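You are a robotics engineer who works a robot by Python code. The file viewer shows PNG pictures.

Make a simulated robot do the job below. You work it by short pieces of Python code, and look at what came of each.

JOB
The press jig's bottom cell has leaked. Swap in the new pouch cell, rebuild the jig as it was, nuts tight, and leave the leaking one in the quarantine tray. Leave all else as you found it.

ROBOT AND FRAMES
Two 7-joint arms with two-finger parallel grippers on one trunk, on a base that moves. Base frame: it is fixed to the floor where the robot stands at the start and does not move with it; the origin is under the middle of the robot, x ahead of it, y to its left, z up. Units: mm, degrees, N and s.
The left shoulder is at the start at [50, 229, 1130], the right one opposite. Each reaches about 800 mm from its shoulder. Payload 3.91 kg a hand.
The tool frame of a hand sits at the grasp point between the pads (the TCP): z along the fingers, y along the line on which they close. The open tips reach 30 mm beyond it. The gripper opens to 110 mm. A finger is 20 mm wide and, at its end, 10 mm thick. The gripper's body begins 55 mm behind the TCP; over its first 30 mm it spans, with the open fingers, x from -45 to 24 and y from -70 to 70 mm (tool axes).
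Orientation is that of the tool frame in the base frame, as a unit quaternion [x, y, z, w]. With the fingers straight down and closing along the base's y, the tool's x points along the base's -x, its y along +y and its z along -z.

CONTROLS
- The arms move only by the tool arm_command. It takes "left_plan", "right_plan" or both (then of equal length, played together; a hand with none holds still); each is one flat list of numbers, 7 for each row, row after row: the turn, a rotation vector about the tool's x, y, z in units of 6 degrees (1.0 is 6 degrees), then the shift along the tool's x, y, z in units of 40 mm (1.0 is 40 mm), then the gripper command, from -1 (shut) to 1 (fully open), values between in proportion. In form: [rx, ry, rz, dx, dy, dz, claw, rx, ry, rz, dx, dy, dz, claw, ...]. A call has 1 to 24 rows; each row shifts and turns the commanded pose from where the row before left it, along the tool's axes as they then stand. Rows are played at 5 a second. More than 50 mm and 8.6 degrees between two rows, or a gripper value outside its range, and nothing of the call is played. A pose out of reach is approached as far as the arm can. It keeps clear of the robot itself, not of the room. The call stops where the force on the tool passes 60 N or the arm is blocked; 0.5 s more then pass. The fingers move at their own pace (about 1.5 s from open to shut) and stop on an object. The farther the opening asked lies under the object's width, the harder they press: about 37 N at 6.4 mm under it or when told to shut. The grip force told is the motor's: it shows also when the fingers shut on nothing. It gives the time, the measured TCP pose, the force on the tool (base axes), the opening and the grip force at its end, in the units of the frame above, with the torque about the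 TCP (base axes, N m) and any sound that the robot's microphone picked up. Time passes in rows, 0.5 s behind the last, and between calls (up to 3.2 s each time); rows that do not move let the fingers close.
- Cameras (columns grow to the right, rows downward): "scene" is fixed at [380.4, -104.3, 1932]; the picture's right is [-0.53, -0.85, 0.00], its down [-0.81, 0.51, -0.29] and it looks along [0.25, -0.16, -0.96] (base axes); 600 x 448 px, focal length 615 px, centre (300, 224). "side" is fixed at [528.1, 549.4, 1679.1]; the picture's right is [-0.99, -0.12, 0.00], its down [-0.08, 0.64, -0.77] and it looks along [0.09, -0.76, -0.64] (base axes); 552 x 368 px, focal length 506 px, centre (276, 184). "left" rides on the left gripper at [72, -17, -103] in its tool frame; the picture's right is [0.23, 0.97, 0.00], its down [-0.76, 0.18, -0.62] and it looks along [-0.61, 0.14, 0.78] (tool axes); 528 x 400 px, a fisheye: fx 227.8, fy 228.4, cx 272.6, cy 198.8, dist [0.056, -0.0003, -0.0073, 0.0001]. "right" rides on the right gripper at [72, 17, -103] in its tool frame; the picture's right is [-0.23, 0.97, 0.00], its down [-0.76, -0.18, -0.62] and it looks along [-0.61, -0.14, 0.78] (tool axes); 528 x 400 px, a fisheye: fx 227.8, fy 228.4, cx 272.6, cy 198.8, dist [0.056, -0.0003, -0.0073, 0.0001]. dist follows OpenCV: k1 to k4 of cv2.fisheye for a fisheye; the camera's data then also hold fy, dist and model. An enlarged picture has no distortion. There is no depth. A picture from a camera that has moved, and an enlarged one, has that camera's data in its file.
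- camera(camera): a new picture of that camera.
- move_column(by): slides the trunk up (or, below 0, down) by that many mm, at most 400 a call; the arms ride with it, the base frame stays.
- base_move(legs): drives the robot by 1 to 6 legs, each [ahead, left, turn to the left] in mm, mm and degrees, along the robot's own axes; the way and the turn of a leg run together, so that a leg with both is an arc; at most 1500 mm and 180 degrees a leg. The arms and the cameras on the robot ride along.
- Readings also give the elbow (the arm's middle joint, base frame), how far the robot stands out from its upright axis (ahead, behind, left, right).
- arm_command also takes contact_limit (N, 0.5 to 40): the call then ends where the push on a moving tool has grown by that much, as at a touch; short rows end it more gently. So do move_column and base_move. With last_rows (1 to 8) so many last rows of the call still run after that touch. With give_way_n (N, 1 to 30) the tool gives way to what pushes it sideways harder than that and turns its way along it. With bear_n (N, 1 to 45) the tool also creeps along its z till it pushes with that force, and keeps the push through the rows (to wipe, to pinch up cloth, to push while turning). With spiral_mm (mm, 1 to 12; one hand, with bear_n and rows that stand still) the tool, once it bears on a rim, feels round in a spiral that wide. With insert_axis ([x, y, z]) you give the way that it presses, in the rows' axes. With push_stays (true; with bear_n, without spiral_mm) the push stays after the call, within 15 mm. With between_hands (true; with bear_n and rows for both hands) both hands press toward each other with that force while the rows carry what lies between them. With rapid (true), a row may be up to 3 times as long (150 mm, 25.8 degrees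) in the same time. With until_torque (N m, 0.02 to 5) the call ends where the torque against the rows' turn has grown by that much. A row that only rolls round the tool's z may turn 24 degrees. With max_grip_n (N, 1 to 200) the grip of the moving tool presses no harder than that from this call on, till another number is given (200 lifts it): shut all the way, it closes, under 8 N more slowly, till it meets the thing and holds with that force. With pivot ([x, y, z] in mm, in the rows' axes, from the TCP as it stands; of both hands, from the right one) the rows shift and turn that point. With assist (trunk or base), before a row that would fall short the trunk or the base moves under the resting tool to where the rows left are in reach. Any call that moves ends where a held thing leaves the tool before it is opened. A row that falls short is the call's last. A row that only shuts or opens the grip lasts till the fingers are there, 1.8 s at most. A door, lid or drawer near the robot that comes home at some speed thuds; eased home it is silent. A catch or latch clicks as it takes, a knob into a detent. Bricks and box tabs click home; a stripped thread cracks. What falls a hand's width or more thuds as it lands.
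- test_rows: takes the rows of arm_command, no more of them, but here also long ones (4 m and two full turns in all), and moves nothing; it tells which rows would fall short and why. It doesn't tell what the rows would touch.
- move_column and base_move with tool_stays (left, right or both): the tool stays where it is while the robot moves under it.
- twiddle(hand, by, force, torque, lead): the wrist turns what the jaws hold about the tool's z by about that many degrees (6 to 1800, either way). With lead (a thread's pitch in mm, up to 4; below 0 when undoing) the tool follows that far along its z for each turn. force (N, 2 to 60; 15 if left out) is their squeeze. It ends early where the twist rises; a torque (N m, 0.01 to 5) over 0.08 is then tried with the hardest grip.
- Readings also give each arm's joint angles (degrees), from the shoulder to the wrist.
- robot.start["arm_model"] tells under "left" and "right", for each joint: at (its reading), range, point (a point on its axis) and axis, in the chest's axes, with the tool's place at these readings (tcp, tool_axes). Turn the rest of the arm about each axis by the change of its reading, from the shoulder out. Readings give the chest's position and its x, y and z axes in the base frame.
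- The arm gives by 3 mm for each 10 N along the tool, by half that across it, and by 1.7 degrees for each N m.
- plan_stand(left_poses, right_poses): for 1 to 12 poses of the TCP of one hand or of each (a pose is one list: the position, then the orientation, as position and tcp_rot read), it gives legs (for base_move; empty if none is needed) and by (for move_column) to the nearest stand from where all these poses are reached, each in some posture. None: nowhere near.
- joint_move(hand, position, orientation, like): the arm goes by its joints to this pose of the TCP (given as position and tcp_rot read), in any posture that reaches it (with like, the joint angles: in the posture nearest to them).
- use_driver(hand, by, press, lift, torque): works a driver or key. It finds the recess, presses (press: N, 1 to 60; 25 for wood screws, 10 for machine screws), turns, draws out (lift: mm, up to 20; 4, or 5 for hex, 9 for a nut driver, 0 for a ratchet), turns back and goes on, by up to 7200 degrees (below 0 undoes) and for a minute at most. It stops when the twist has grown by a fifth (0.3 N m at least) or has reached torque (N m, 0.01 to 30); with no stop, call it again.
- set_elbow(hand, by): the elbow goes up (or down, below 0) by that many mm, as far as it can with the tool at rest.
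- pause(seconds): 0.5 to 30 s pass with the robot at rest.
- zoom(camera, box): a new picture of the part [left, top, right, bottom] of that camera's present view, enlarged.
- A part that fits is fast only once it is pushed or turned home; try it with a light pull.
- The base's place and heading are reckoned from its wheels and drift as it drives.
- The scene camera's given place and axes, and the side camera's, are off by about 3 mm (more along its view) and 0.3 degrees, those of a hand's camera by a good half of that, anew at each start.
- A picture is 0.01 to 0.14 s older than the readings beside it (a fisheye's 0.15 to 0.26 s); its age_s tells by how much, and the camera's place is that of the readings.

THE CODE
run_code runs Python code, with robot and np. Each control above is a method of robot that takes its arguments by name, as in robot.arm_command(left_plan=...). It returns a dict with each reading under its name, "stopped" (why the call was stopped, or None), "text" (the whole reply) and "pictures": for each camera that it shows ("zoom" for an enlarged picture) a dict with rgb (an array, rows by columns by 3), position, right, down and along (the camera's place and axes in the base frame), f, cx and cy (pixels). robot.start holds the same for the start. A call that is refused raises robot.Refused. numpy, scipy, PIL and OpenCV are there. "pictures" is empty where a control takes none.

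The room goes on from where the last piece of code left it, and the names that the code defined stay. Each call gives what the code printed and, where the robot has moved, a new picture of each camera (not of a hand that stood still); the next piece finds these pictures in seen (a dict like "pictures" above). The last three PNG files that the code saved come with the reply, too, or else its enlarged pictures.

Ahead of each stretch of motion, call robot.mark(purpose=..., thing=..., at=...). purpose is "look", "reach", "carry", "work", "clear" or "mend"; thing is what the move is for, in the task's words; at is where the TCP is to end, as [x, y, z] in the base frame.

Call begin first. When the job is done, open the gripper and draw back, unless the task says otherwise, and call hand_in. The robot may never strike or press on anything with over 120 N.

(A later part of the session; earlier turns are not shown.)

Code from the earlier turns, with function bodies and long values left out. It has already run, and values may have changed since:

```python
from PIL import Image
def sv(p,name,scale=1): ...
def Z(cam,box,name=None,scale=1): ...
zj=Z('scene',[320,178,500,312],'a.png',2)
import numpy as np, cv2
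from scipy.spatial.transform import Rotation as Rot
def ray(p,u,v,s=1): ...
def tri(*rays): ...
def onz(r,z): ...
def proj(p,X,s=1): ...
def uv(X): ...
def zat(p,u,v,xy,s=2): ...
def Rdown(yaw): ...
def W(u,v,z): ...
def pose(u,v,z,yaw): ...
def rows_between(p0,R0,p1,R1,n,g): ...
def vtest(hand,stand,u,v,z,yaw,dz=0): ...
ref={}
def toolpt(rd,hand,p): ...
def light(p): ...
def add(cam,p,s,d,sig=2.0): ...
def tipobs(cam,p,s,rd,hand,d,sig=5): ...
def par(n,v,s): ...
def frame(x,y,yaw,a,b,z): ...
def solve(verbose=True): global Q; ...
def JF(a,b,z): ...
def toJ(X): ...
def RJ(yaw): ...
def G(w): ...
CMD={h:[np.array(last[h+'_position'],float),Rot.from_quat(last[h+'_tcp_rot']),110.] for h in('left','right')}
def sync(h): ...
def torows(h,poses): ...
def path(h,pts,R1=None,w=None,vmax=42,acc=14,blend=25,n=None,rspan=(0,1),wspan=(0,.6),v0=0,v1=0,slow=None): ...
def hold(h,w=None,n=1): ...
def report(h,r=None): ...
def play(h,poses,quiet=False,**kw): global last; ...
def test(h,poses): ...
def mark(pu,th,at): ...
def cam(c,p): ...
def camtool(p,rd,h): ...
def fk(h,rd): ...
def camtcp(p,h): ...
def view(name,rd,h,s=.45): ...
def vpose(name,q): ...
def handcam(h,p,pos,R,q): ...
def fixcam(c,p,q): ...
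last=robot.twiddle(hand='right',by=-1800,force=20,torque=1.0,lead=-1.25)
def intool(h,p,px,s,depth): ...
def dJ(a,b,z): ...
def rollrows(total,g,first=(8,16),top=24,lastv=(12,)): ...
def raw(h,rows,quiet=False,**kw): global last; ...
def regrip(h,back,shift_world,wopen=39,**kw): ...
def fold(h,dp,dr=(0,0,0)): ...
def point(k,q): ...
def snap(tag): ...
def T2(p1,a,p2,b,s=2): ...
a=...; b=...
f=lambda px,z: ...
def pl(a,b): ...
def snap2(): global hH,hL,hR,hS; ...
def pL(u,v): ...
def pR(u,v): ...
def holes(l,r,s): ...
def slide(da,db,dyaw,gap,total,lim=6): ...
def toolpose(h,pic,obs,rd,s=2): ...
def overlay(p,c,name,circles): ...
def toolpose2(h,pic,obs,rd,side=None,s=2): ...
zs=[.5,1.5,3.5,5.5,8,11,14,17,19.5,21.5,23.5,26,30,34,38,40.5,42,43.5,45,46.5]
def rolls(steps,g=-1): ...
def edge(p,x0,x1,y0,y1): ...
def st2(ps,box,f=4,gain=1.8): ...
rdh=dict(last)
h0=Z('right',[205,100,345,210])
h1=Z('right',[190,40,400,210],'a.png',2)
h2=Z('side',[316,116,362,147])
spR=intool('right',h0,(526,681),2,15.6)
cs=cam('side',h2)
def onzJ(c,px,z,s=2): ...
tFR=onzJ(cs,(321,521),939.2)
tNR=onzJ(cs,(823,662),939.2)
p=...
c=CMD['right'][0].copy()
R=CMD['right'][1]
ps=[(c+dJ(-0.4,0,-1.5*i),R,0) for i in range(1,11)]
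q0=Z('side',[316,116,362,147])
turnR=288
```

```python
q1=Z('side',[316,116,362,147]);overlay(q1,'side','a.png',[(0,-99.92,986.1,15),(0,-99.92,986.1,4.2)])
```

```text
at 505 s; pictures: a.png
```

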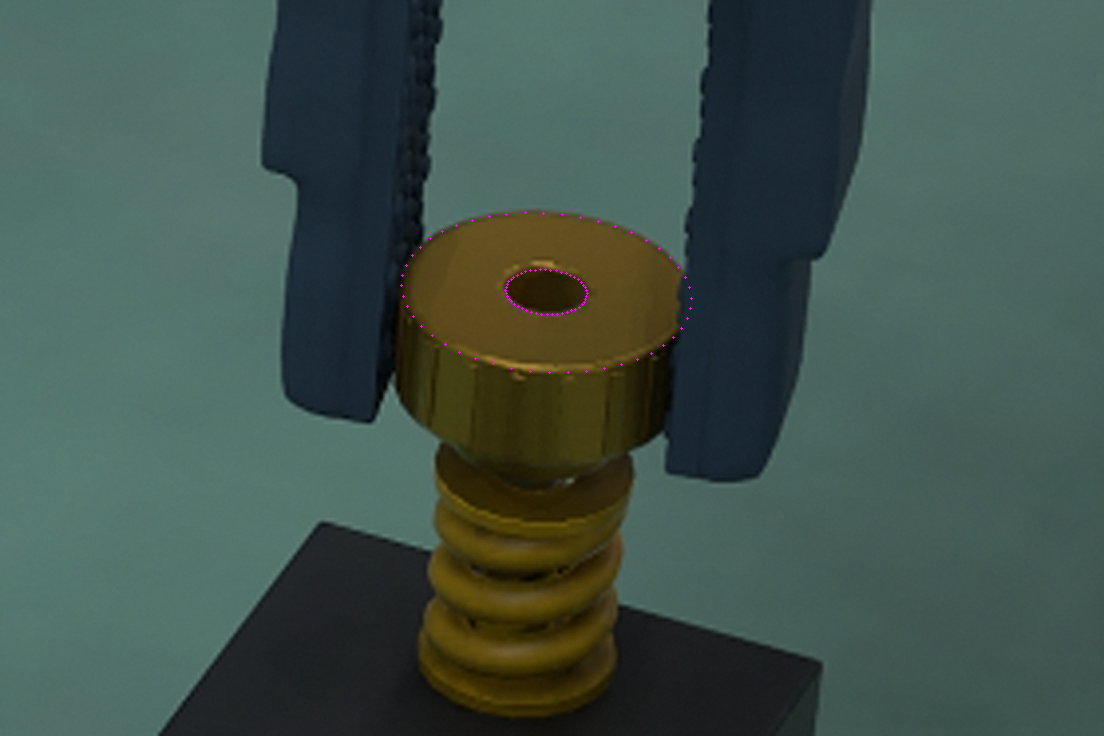

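```python
CMD['right'][0][2]=last['right_position'][2]-0.6
for k in range(3):
    regrip('right',-326,dJ(0,0,-1.1 if k else -0.5))
    r=raw('right',rollrows(326,-1),until_torque=0.35);turnR+=326
    if r['stopped']: break
print(turnR)
```

```text
[right t=509.5] J=[  -0.3 -100.2 1001.2] meas-cmd=[0.4 0.4 0.3] drot=[ 0.   -0.    0.19] F=[ 0.8 -0.9  0. ] T=[-0.02  0.02  0.02] w=28.9 gf=20.0 stop=None
    right joints allow a turn about the tool's z of: [330.0, -10.0]
    j [88.8, 24.9, -77.4, 108.8, -87.3, 101.7, -162.5]
[right t=513.1] J=[   0.6 -101.1 1000.3] meas-cmd=[ 1.3 -0.5 -0.6] drot=[-0.11 -0.2   0.05] F=[ 3.3 -0.4 -0.2] T=[-0.    0.01  0.03] w=28.9 gf=20.6 stop=None
    right joints allow a turn about the tool's z of: [10.0, -330.0]
    j [98.3, 25.9, -88.0, 108.9, -81.3, 92.9, 162.8]
[right t=517.9] J=[   0.7 -100.8 1000.8] meas-cmd=[ 1.4 -0.2  1. ] drot=[ 0.   -0.    0.44] F=[-0.5 -0.1 -0.3] T=[ 0.   -0.03 -0.01] w=29.3 gf=20.0 stop=None
    right joints allow a turn about the tool's z of: [330.0, -10.0]
    j [89.1, 24.8, -77.7, 108.7, -86.9, 101.7, -162.8]
[right t=522.3] J=[   0.4 -100.4  999.4] meas-cmd=[ 1.1  0.2 -0.4] drot=[-0.16 -0.04 -0.04] F=[2.3 2.3 0.6] T=[-0.02 -0.01 -0.01] w=29.1 gf=19.6 stop=None
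    right joints allow a turn about the tool's z of: [10.0, -330.0]
    j [97.6, 26.0, -87.5, 109.0, -81.7, 93.3, 162.9]
[right t=527.7] J=[   0.3 -100.9  999.6] meas-cmd=[ 1.  -0.3  0.9] drot=[ 0.16 -0.17  0.19] F=[0.2 0.2 3.2] T=[-0.02  0.03  0.02] w=28.8 gf=20.0 stop=None
    right joints allow a turn about the tool's z of: [330.0, -10.0]
    j [89.6, 25.1, -78.3, 108.8, -86.7, 101.0, -162.6]
[right t=531.3] J=[   0.  -101.   996.9] meas-cmd=[ 0.7 -0.4 -1.8] drot=[-0.17 -0.3  -0.2 ] F=[ 2.5 -3.4  0.2] T=[ 0.01 -0.02  0.03] w=28.8 gf=20.0 stop=None
    right joints allow a turn about the tool's z of: [10.0, -330.0]
    j [97.2, 25.8, -87.3, 108.9, -82.2, 93.5, 163.1]
1266
at 531 s; pictures: scene, right, side
```

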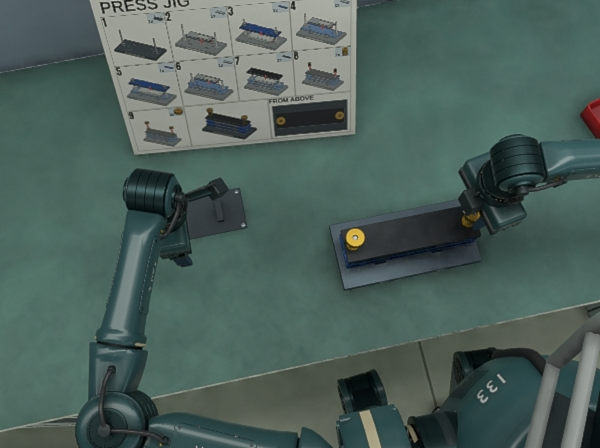

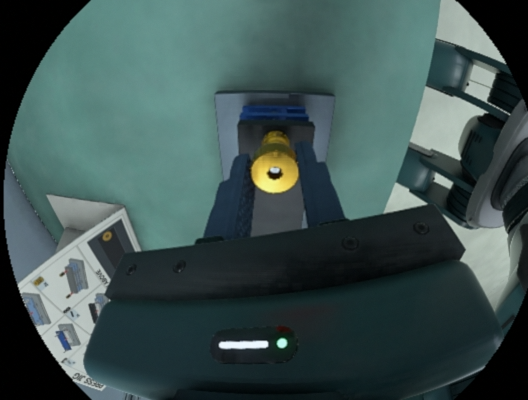

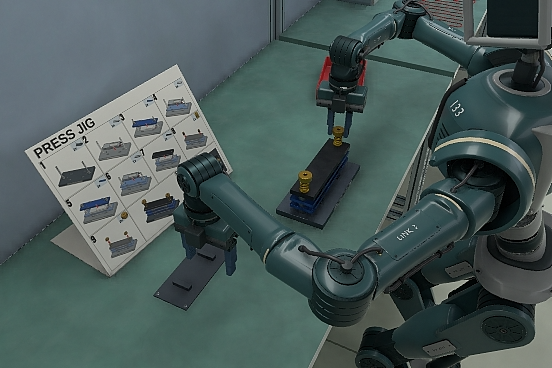

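```python
q2=Z('side',[316,116,362,147]);overlay(q2,'side','a.png',[(0,-99.92,982.7,15),(0,-99.92,982.7,4.2)])
```

```text
at 531 s; pictures: a.png
```

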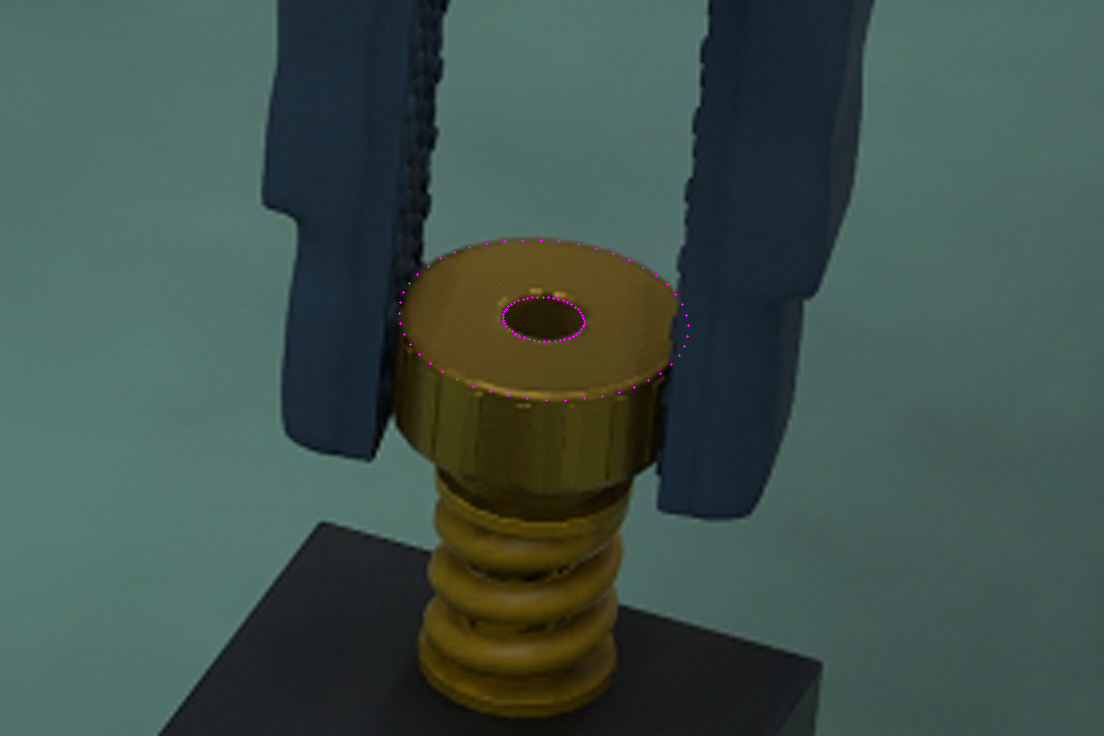

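```python
regrip('right',-328,dJ(0,0,-0.8),max_grip_n=200)
j0=last['right_joint angles'][6]
st=[8,16]+[24]*6+[20,14]+[10]*8+[8]*5+[6];print(sum(st),len(st))
st[-1]+=2
r=raw('right',rolls(st),until_torque=0.55)
print('rolled',last['right_joint angles'][6]-j0)
```

```text
[right t=536.5] J=[  -0.2 -101.5  997.1] meas-cmd=[ 0.5 -0.9 -0.8] drot=[-0.08 -0.08 -0.07] F=[ 0.7 -1.2 -0.5] T=[-0.04 -0.05  0.02] w=28.3 gf=37.0 stop=None
    right joints allow a turn about the tool's z of: [340.0, 0.0]
    j [88.4, 25.0, -77.8, 109.0, -87.6, 101.4, -164.4]
328 24
[right t=545.3] J=[  0.6 -99.3 997.5] meas-cmd=[ 1.3  1.3 -0.4] drot=[-0.22 -0.14  0.58] F=[-0.2  0.  -0.1] T=[ 0.02 -0.05  0.24] w=28.5 gf=37.3 stop=None
    right joints allow a turn about the tool's z of: [10.0, -330.0]
    j [96.3, 25.7, -86.9, 108.9, -82.8, 93.8, 164.5]
rolled 328.9
at 545 s; pictures: scene, side
```

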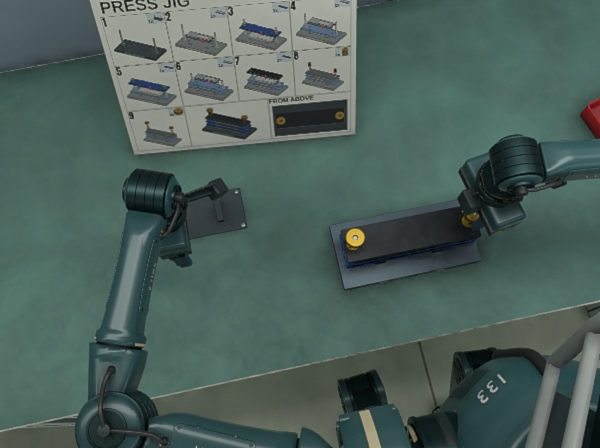

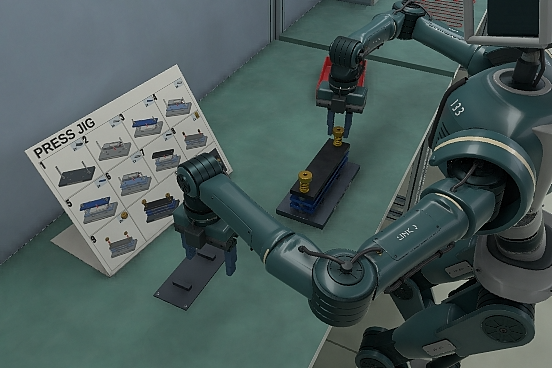

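```python
q3=Z('side',[316,116,362,147]);overlay(q3,'side','a.png',[(0,-99.92,982.2,15),(0,-99.92,982.2,4.2)])
p4=Z('side',[292,112,384,173]);p3=Z('side',[262,150,354,211])
Image.fromarray(np.hstack([st2((ref['sideL'],p3),(150,110,330,340),3,1.6),st2((ref['sideR'],p4),(200,80,440,310),3,1.6)])).save('b.png')
```

```text
at 545 s; pictures: a.png, b.png
```

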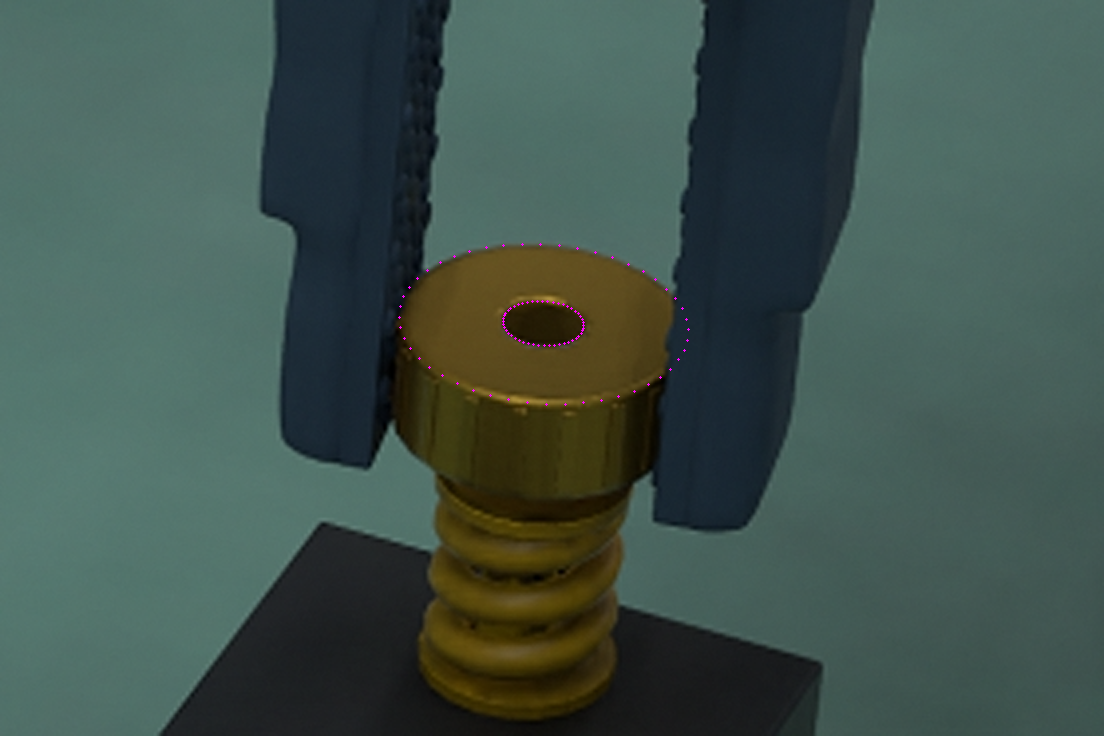

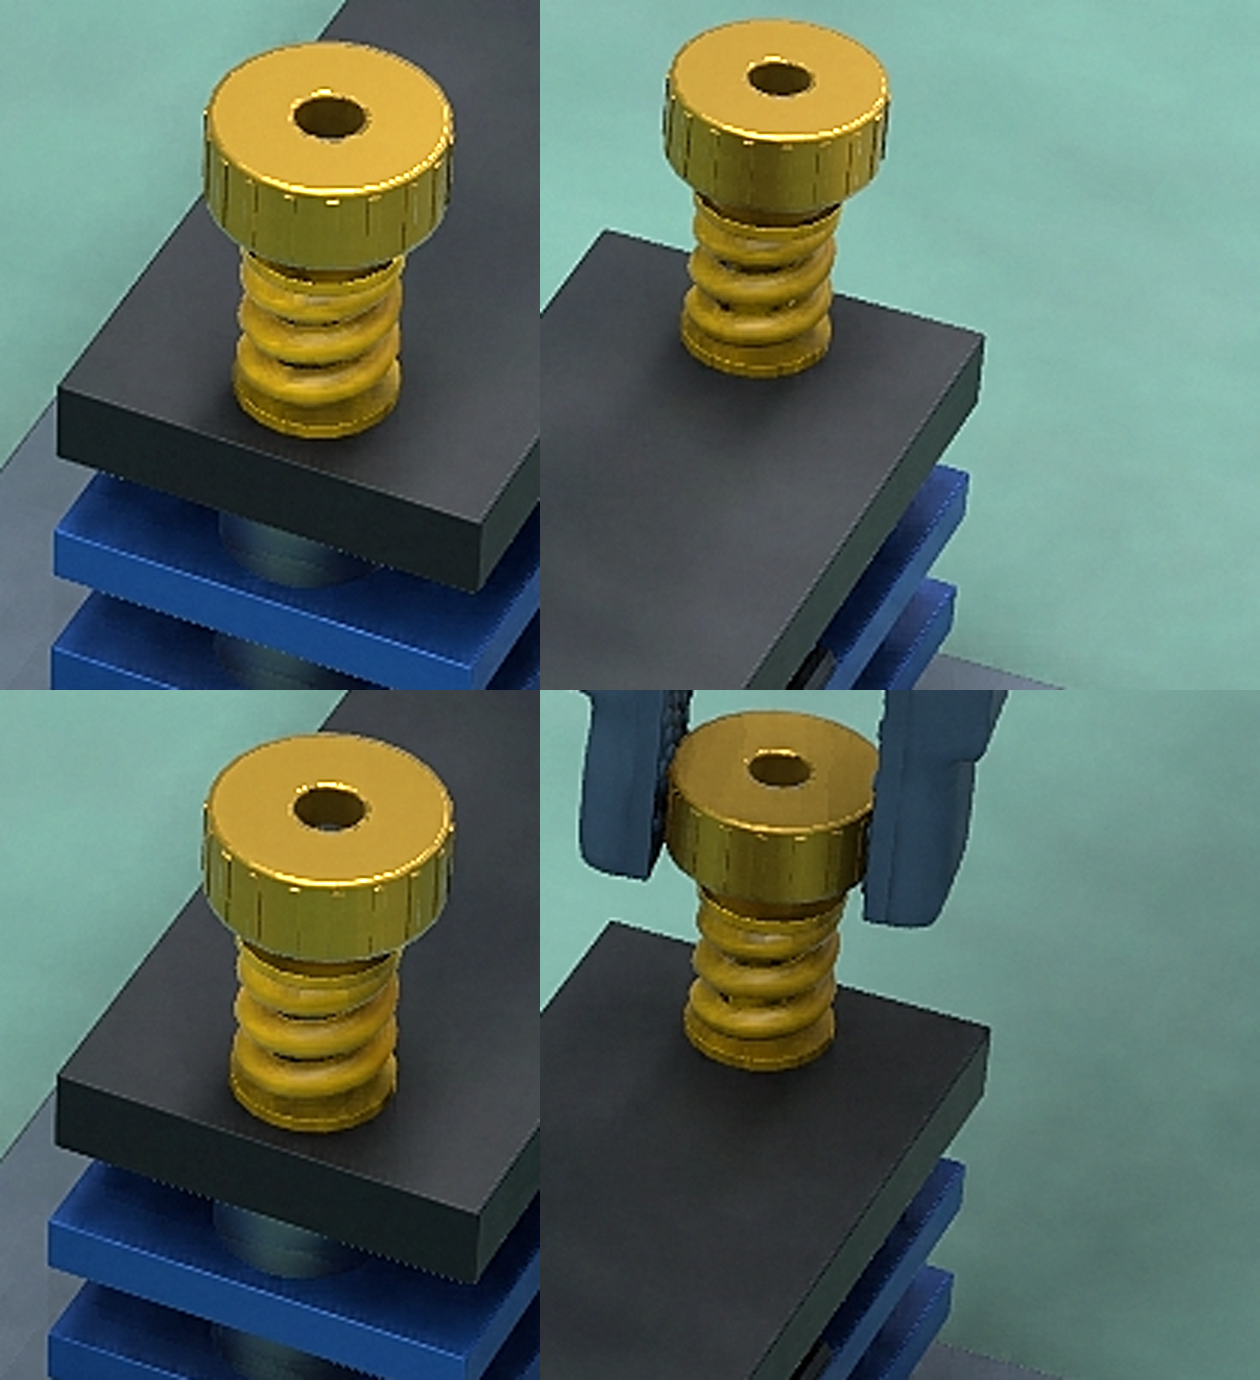

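```python
turnR+=330
print(last['text'][-400:]);print([k for k in last.keys()])
def topedge(p,x0,x1,y0,y1):
    im=p['rgb'].astype(float);g=(im[...,0]-im[...,2])/(im.sum(2)+10)
    out=[]
    for x in range(x0,x1):
        pr=g[y0:y1,x];lo,hi=pr[:2].mean(),pr[-2:].mean();out.append(y0+np.sum(1-np.clip((pr-lo)/(hi-lo),0,1)))
    return np.mean(out)
nR=[Z('side',[292,112,384,173]) for i in range(2)];nL=[Z('side',[262,150,354,211]) for i in range(2)]
print('R top',topedge(ref['sideR'],272,286,80,93),[topedge(p,272,286,80,93) for p in nR])
print('L top',topedge(ref['sideL'],262,272,118,131),[topedge(p,262,272,118,131) for p in nL])
def holec(p,box):
    im=p['rgb'][box[1]:box[3],box[0]:box[2]].astype(float);v=im[...,0];m=np.clip((np.median(v[[0,-1]])*0.8-v)/(np.median(v[[0,-1]])*0.25),0,1)
    yy,xx=np.mgrid[:m.shape[0],:m.shape[1]];return round(box[0]+(m*xx).sum()/m.sum(),2),round(box[1]+(m*yy).sum()/m.sum(),2)
print('R hole',holec(ref['sideR'],(264,96,296,116)),[holec(p,(264,96,296,116)) for p in nR])
print('L hole',holec(ref['sideL'],(243,137,277,161)),[holec(p,(243,137,277,161)) for p in nL])
c=cam('side',nR[0]);print('px/mm R',(proj(c,JF(0,-100,981),1)-proj(c,JF(0,-100,982),1)))
Image.fromarray(np.hstack([st2((ref['sideL'],nL[0]),(220,115,305,200),7,1.6),st2((ref['sideR'],nR[0]),(238,75,323,160),7,1.6)])).save('b.png')
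```

```text
les: [96.3, 25.7, -86.9, 108.9, -82.8, 93.8, 164.5]
right_elbow: [348.6, -767.2, 1162.7]
right joints allow a turn about the tool's z of: [10.0, -330.0]
trunk travel left (down, up): [-351.0, 152.0]
robot x, y, heading: [151.9, -325.0, -20.2]
stands out: [513.0, 295.0, 574.0, 401.0]
chest position: [151.5, -322.5, 1133.8]
chest axes: [[0.9381, -0.3463, 0.0], [0.3463, 0.9381, 0.0], [0.0, 0.0, 1.0]]
['stopped', 'text', 'clock', 'left_position', 'left_tcp_rot', 'left_force', 'left_ft_torque', 'left_gripper_width', 'left_grip_force', 'left_joint angles', 'left_elbow', 'right_position', 'right_tcp_rot', 'right_force', 'right_ft_torque', 'right_gripper_width', 'right_grip_force', 'right_joint angles', 'right_elbow', "right joints allow a turn about the tool's z of", 'trunk travel left (down, up)', 'robot x, y, heading', 'stands out', 'chest position', 'chest axes', 'pictures']
R top 86.70699194702588 [np.float64(87.39456660846268), np.float64(87.38668450822506)]
L top 124.70924244003677 [np.float64(125.2361227226497), np.float64(125.2220109502733)]
R hole (np.float64(279.53), np.float64(105.92)) [(np.float64(279.5), np.float64(106.38)), (np.float64(279.51), np.float64(106.36))]
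L hole (np.float64(259.73), np.float64(148.8)) [(np.float64(259.41), np.float64(149.31)), (np.float64(259.42), np.float64(149.3))]
px/mm R [-0.19  2.03]
at 545 s; pictures: b.png
```

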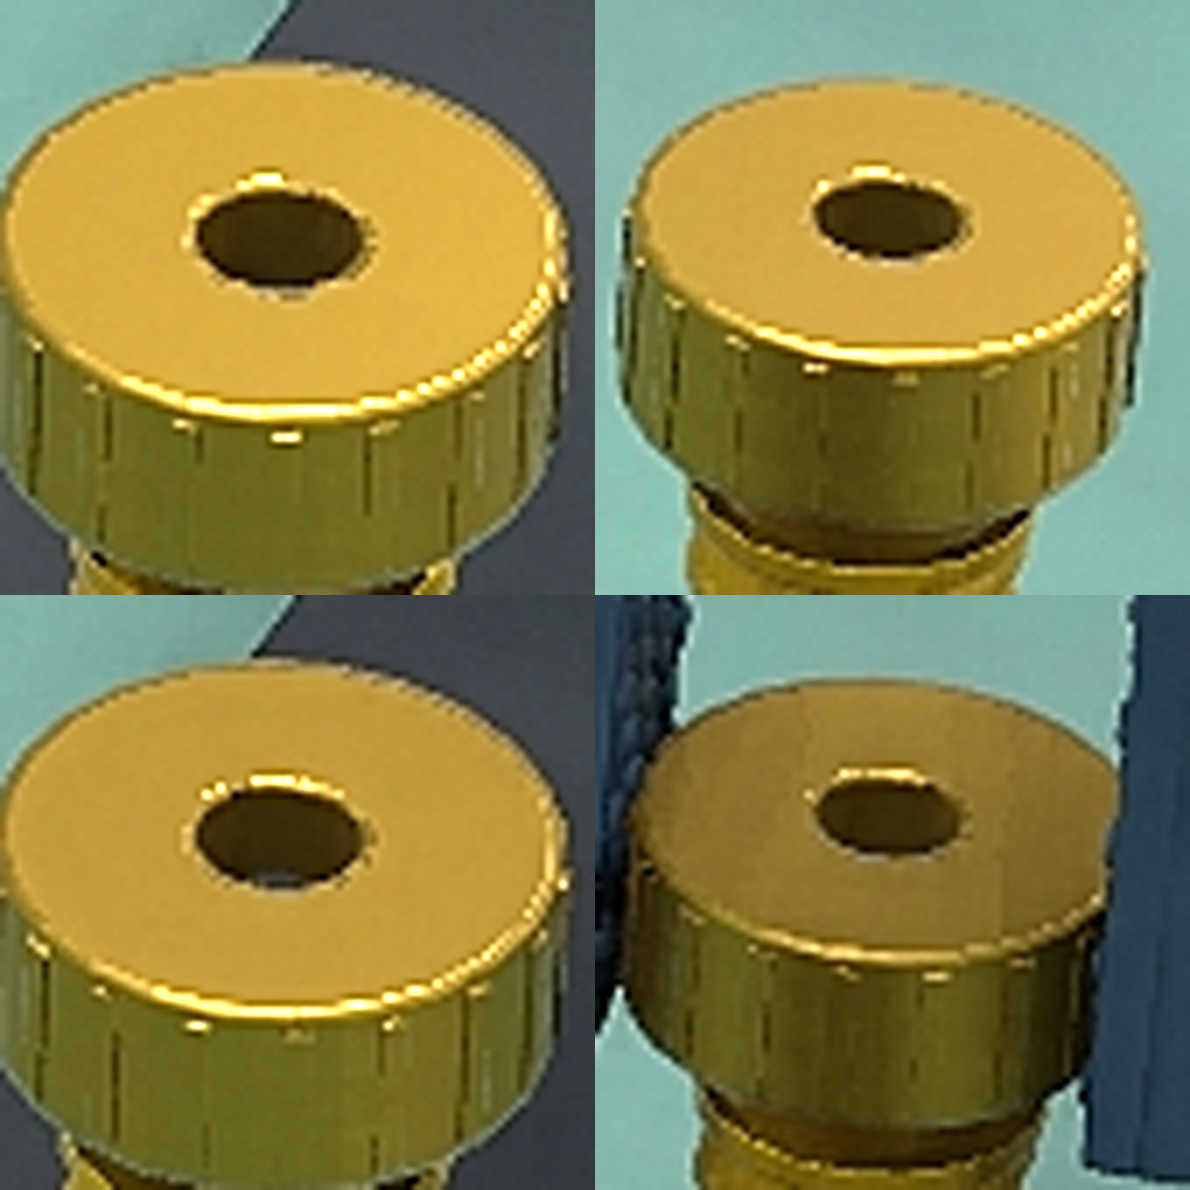

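```python
c=CMD['right'][0].copy()
mark('clear','right nut',JF(0,-200,1085))
play('right',hold('right',50),quiet=True)
ps=path('right',[[c[0],c[1],1060],JF(0,-200,1085)],Rot.from_euler('z',45,degrees=True)*CMD['right'][1],w=80,blend=[25],vmax=40,acc=12,rspan=(0.25,1),wspan=(0.3,1))
print(len(ps),test('right',ps))
play('right',ps)
```

```text
10 every row is in reach
[right t=548.2] J=[   1.8 -199.3 1083.6] meas-cmd=[ 1.8  0.7 -1.4] drot=[ 0.21 -0.15  0.06] F=[ 0.1 -0.7 -0.2] T=[ 0.02  0.03 -0.04] w=80.2 gf=0.1 stop=None
    right joints allow a turn about the tool's z of: [70.0, -280.0]
at 548 s; pictures: scene, right, side
```

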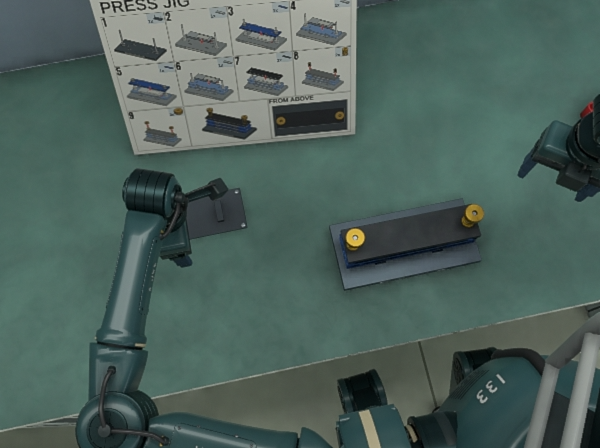

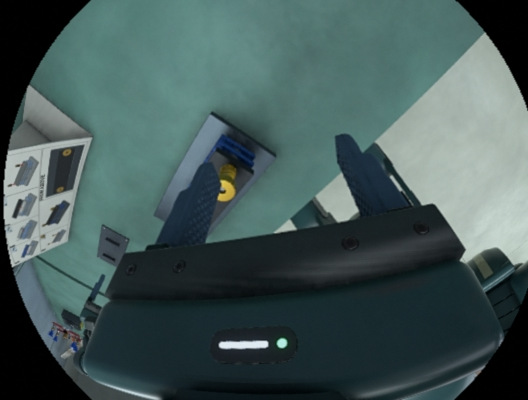

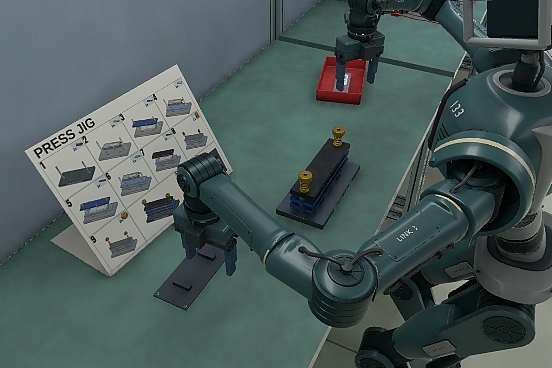

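```python
zj2=Z('scene',[320,178,500,312]);zs2=Z('side',[255,115,405,235])
Image.fromarray(np.vstack([np.hstack([cv2.resize(p['rgb'],(720,int(720*p['rgb'].shape[0]/p['rgb'].shape[1])),interpolation=cv2.INTER_CUBIC) for p in pr]) for pr in ((zj,zj2),(zs,zs2))])).save('a.png')
Z('side',[300,45,385,115],'b.png',2)
a=robot.camera(camera='scene')['pictures']['scene']['rgb'];b=robot.camera(camera='side')['pictures']['side']['rgb']
s0=robot.start['pictures']
pad=lambda im: np.pad(im,((0,0),(0,600-im.shape[1]),(0,0)))
Image.fromarray(np.vstack([np.hstack([s0['scene']['rgb'],a]),np.hstack([pad(s0['side']['rgb']),pad(b)])])).save('c.png')
```

```text
Traceback (most recent call last):
  File "code146", line 2, in <module>
    Image.fromarray(np.vstack([np.hstack([cv2.resize(p['rgb'],(720,int(720*p['rgb'].shape[0]/p['rgb'].shape[1])),interpolation=cv2.INTER_CUBIC) for p in pr]) for pr in ((zj,zj2),(zs,zs2))])).save('a.png')
                                                     ~^^^^^^^
TypeError: list indices must be integers or slices, not str
at 548 s; pictures: 399_zoom.png, 400_zoom.png
```

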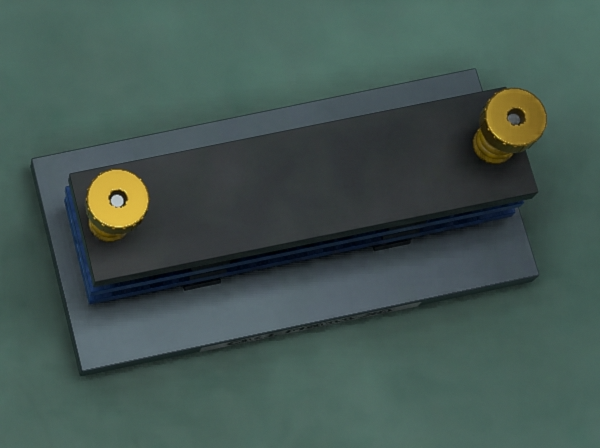

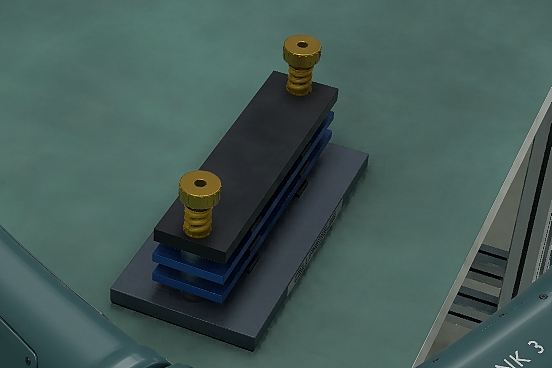

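```python
print(type(zj),type(zs))
boxes={'sideL':('side',[262,150,354,211]),'sideR':('side',[292,112,384,173]),'sceneL':('scene',[305,205,405,280]),'sceneR':('scene',[420,180,520,255])}
rows=[]
for k,(cn,bx) in boxes.items():
    n=Z(cn,bx);rows.append(np.hstack([cv2.resize(p['rgb'],(552,int(552*p['rgb'].shape[0]/p['rgb'].shape[1]))) for p in (ref[k],n)]))
Image.fromarray(np.clip(np.vstack(rows)*1.4,0,255).astype(np.uint8)).save('a.png')
Z('side',[300,45,385,115],'b.png',2)
a=robot.camera(camera='scene')['pictures']['scene']['rgb'];b=robot.camera(camera='side')['pictures']['side']['rgb']
s0=robot.start['pictures']
pad=lambda im: np.pad(im,((0,0),(0,600-im.shape[1]),(0,0)))
Image.fromarray(np.vstack([np.hstack([s0['scene']['rgb'],a]),np.hstack([pad(s0['side']['rgb']),pad(b)])])).save('c.png')
```

```text
<class 'dict'> <class 'list'>
at 548 s; pictures: a.png, b.png, c.png
```

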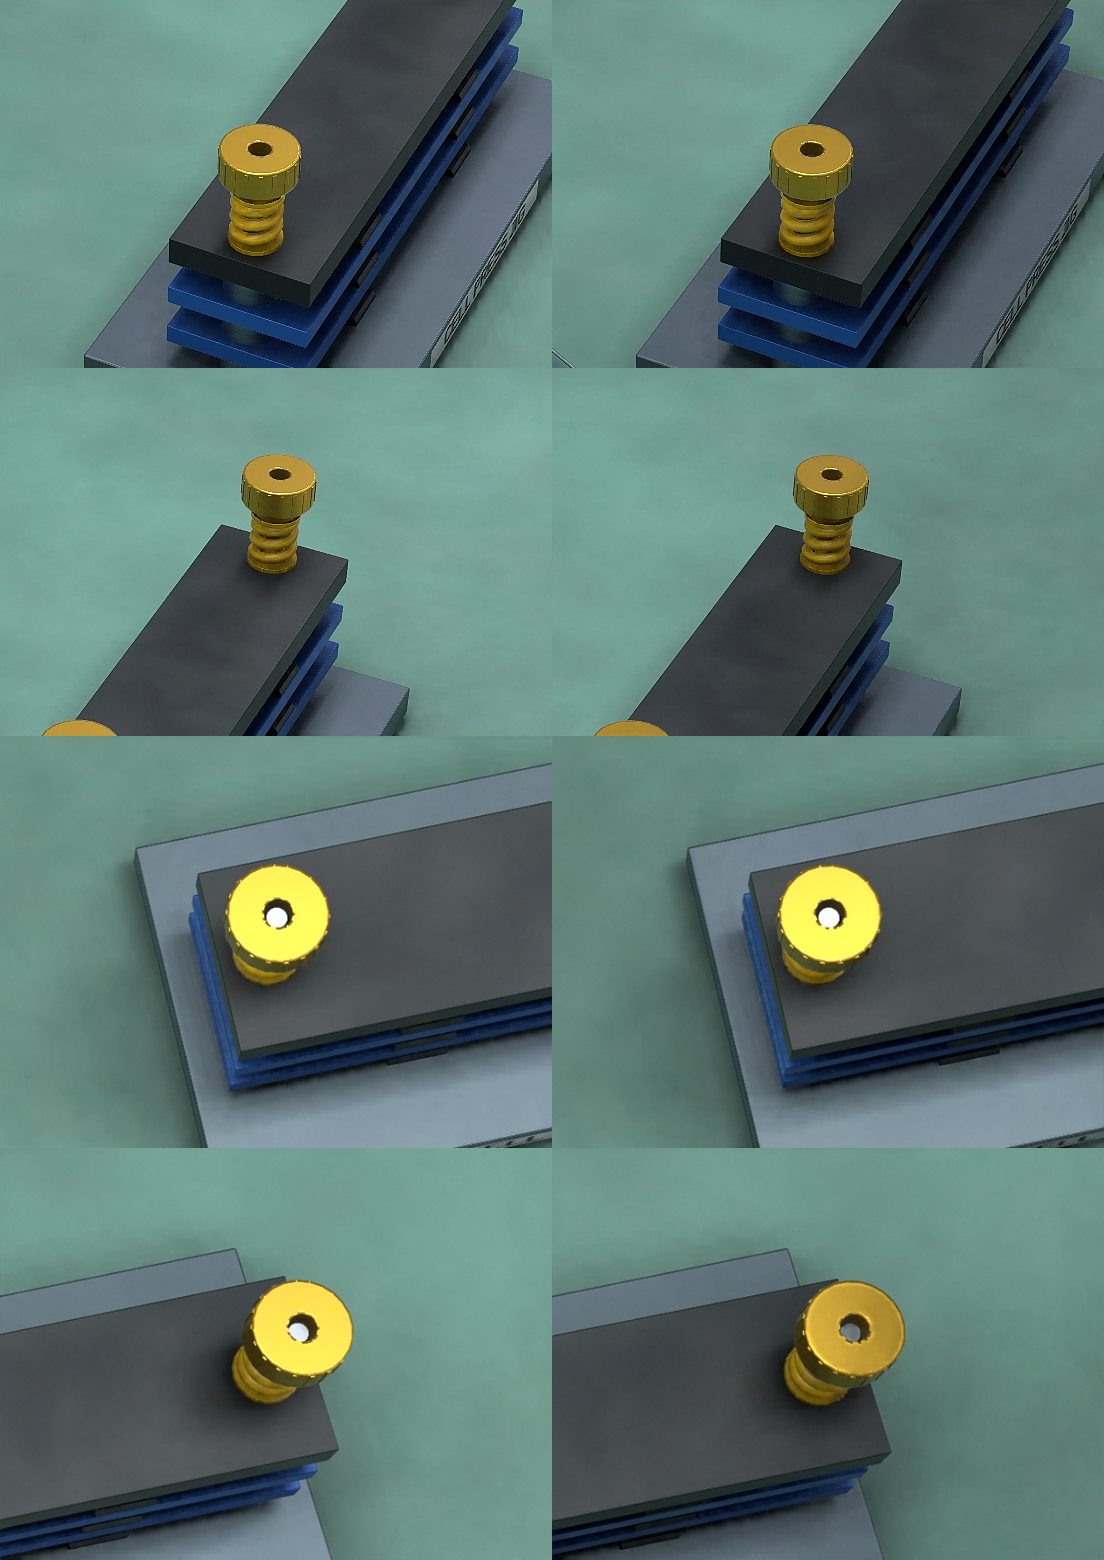

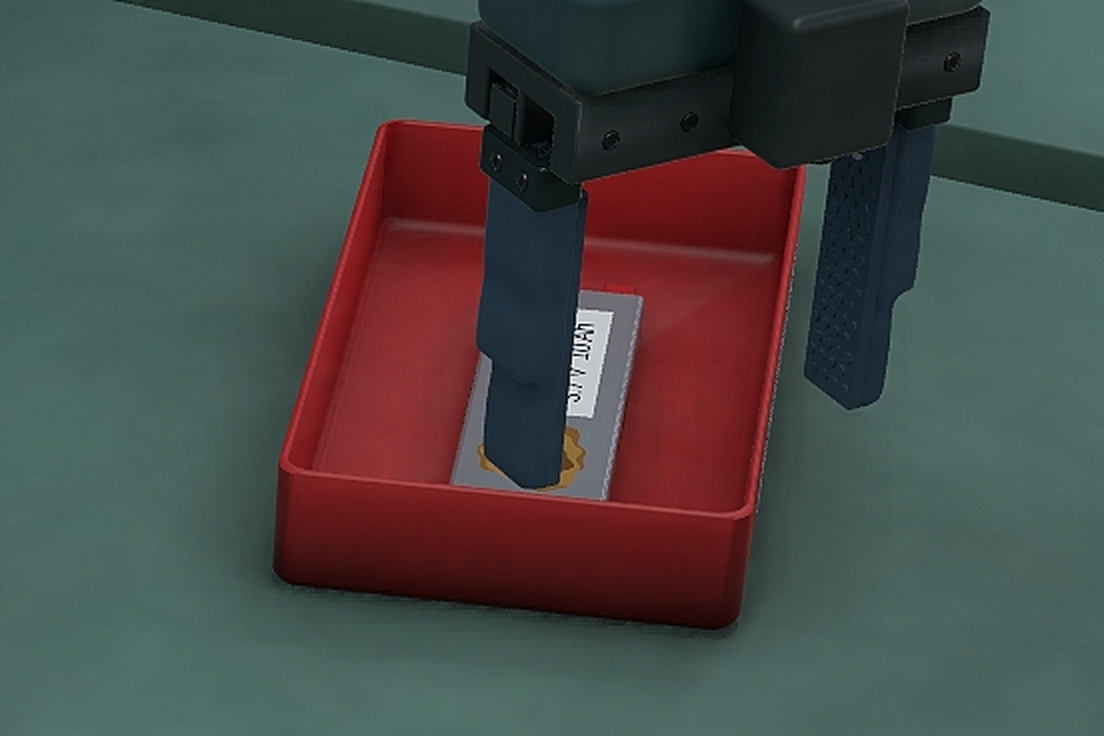

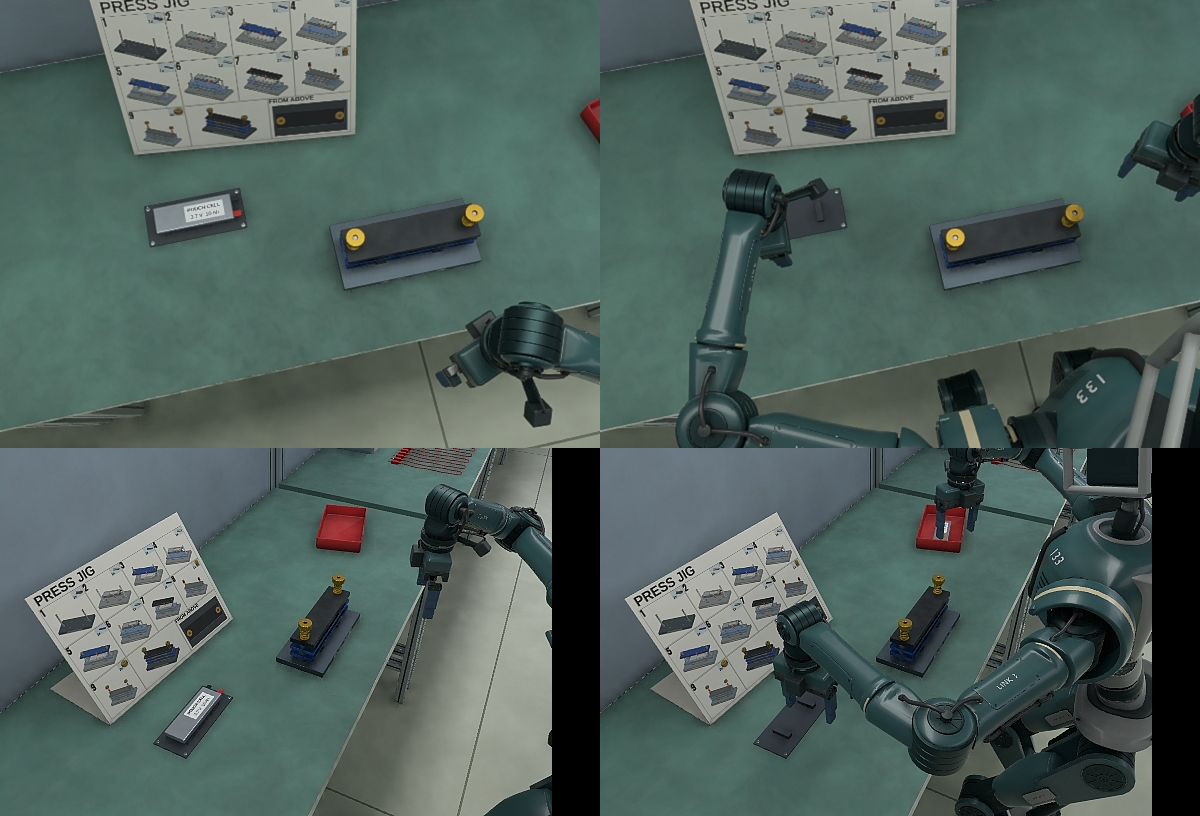

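Request:
hand_in()

```text
Handed in.
```

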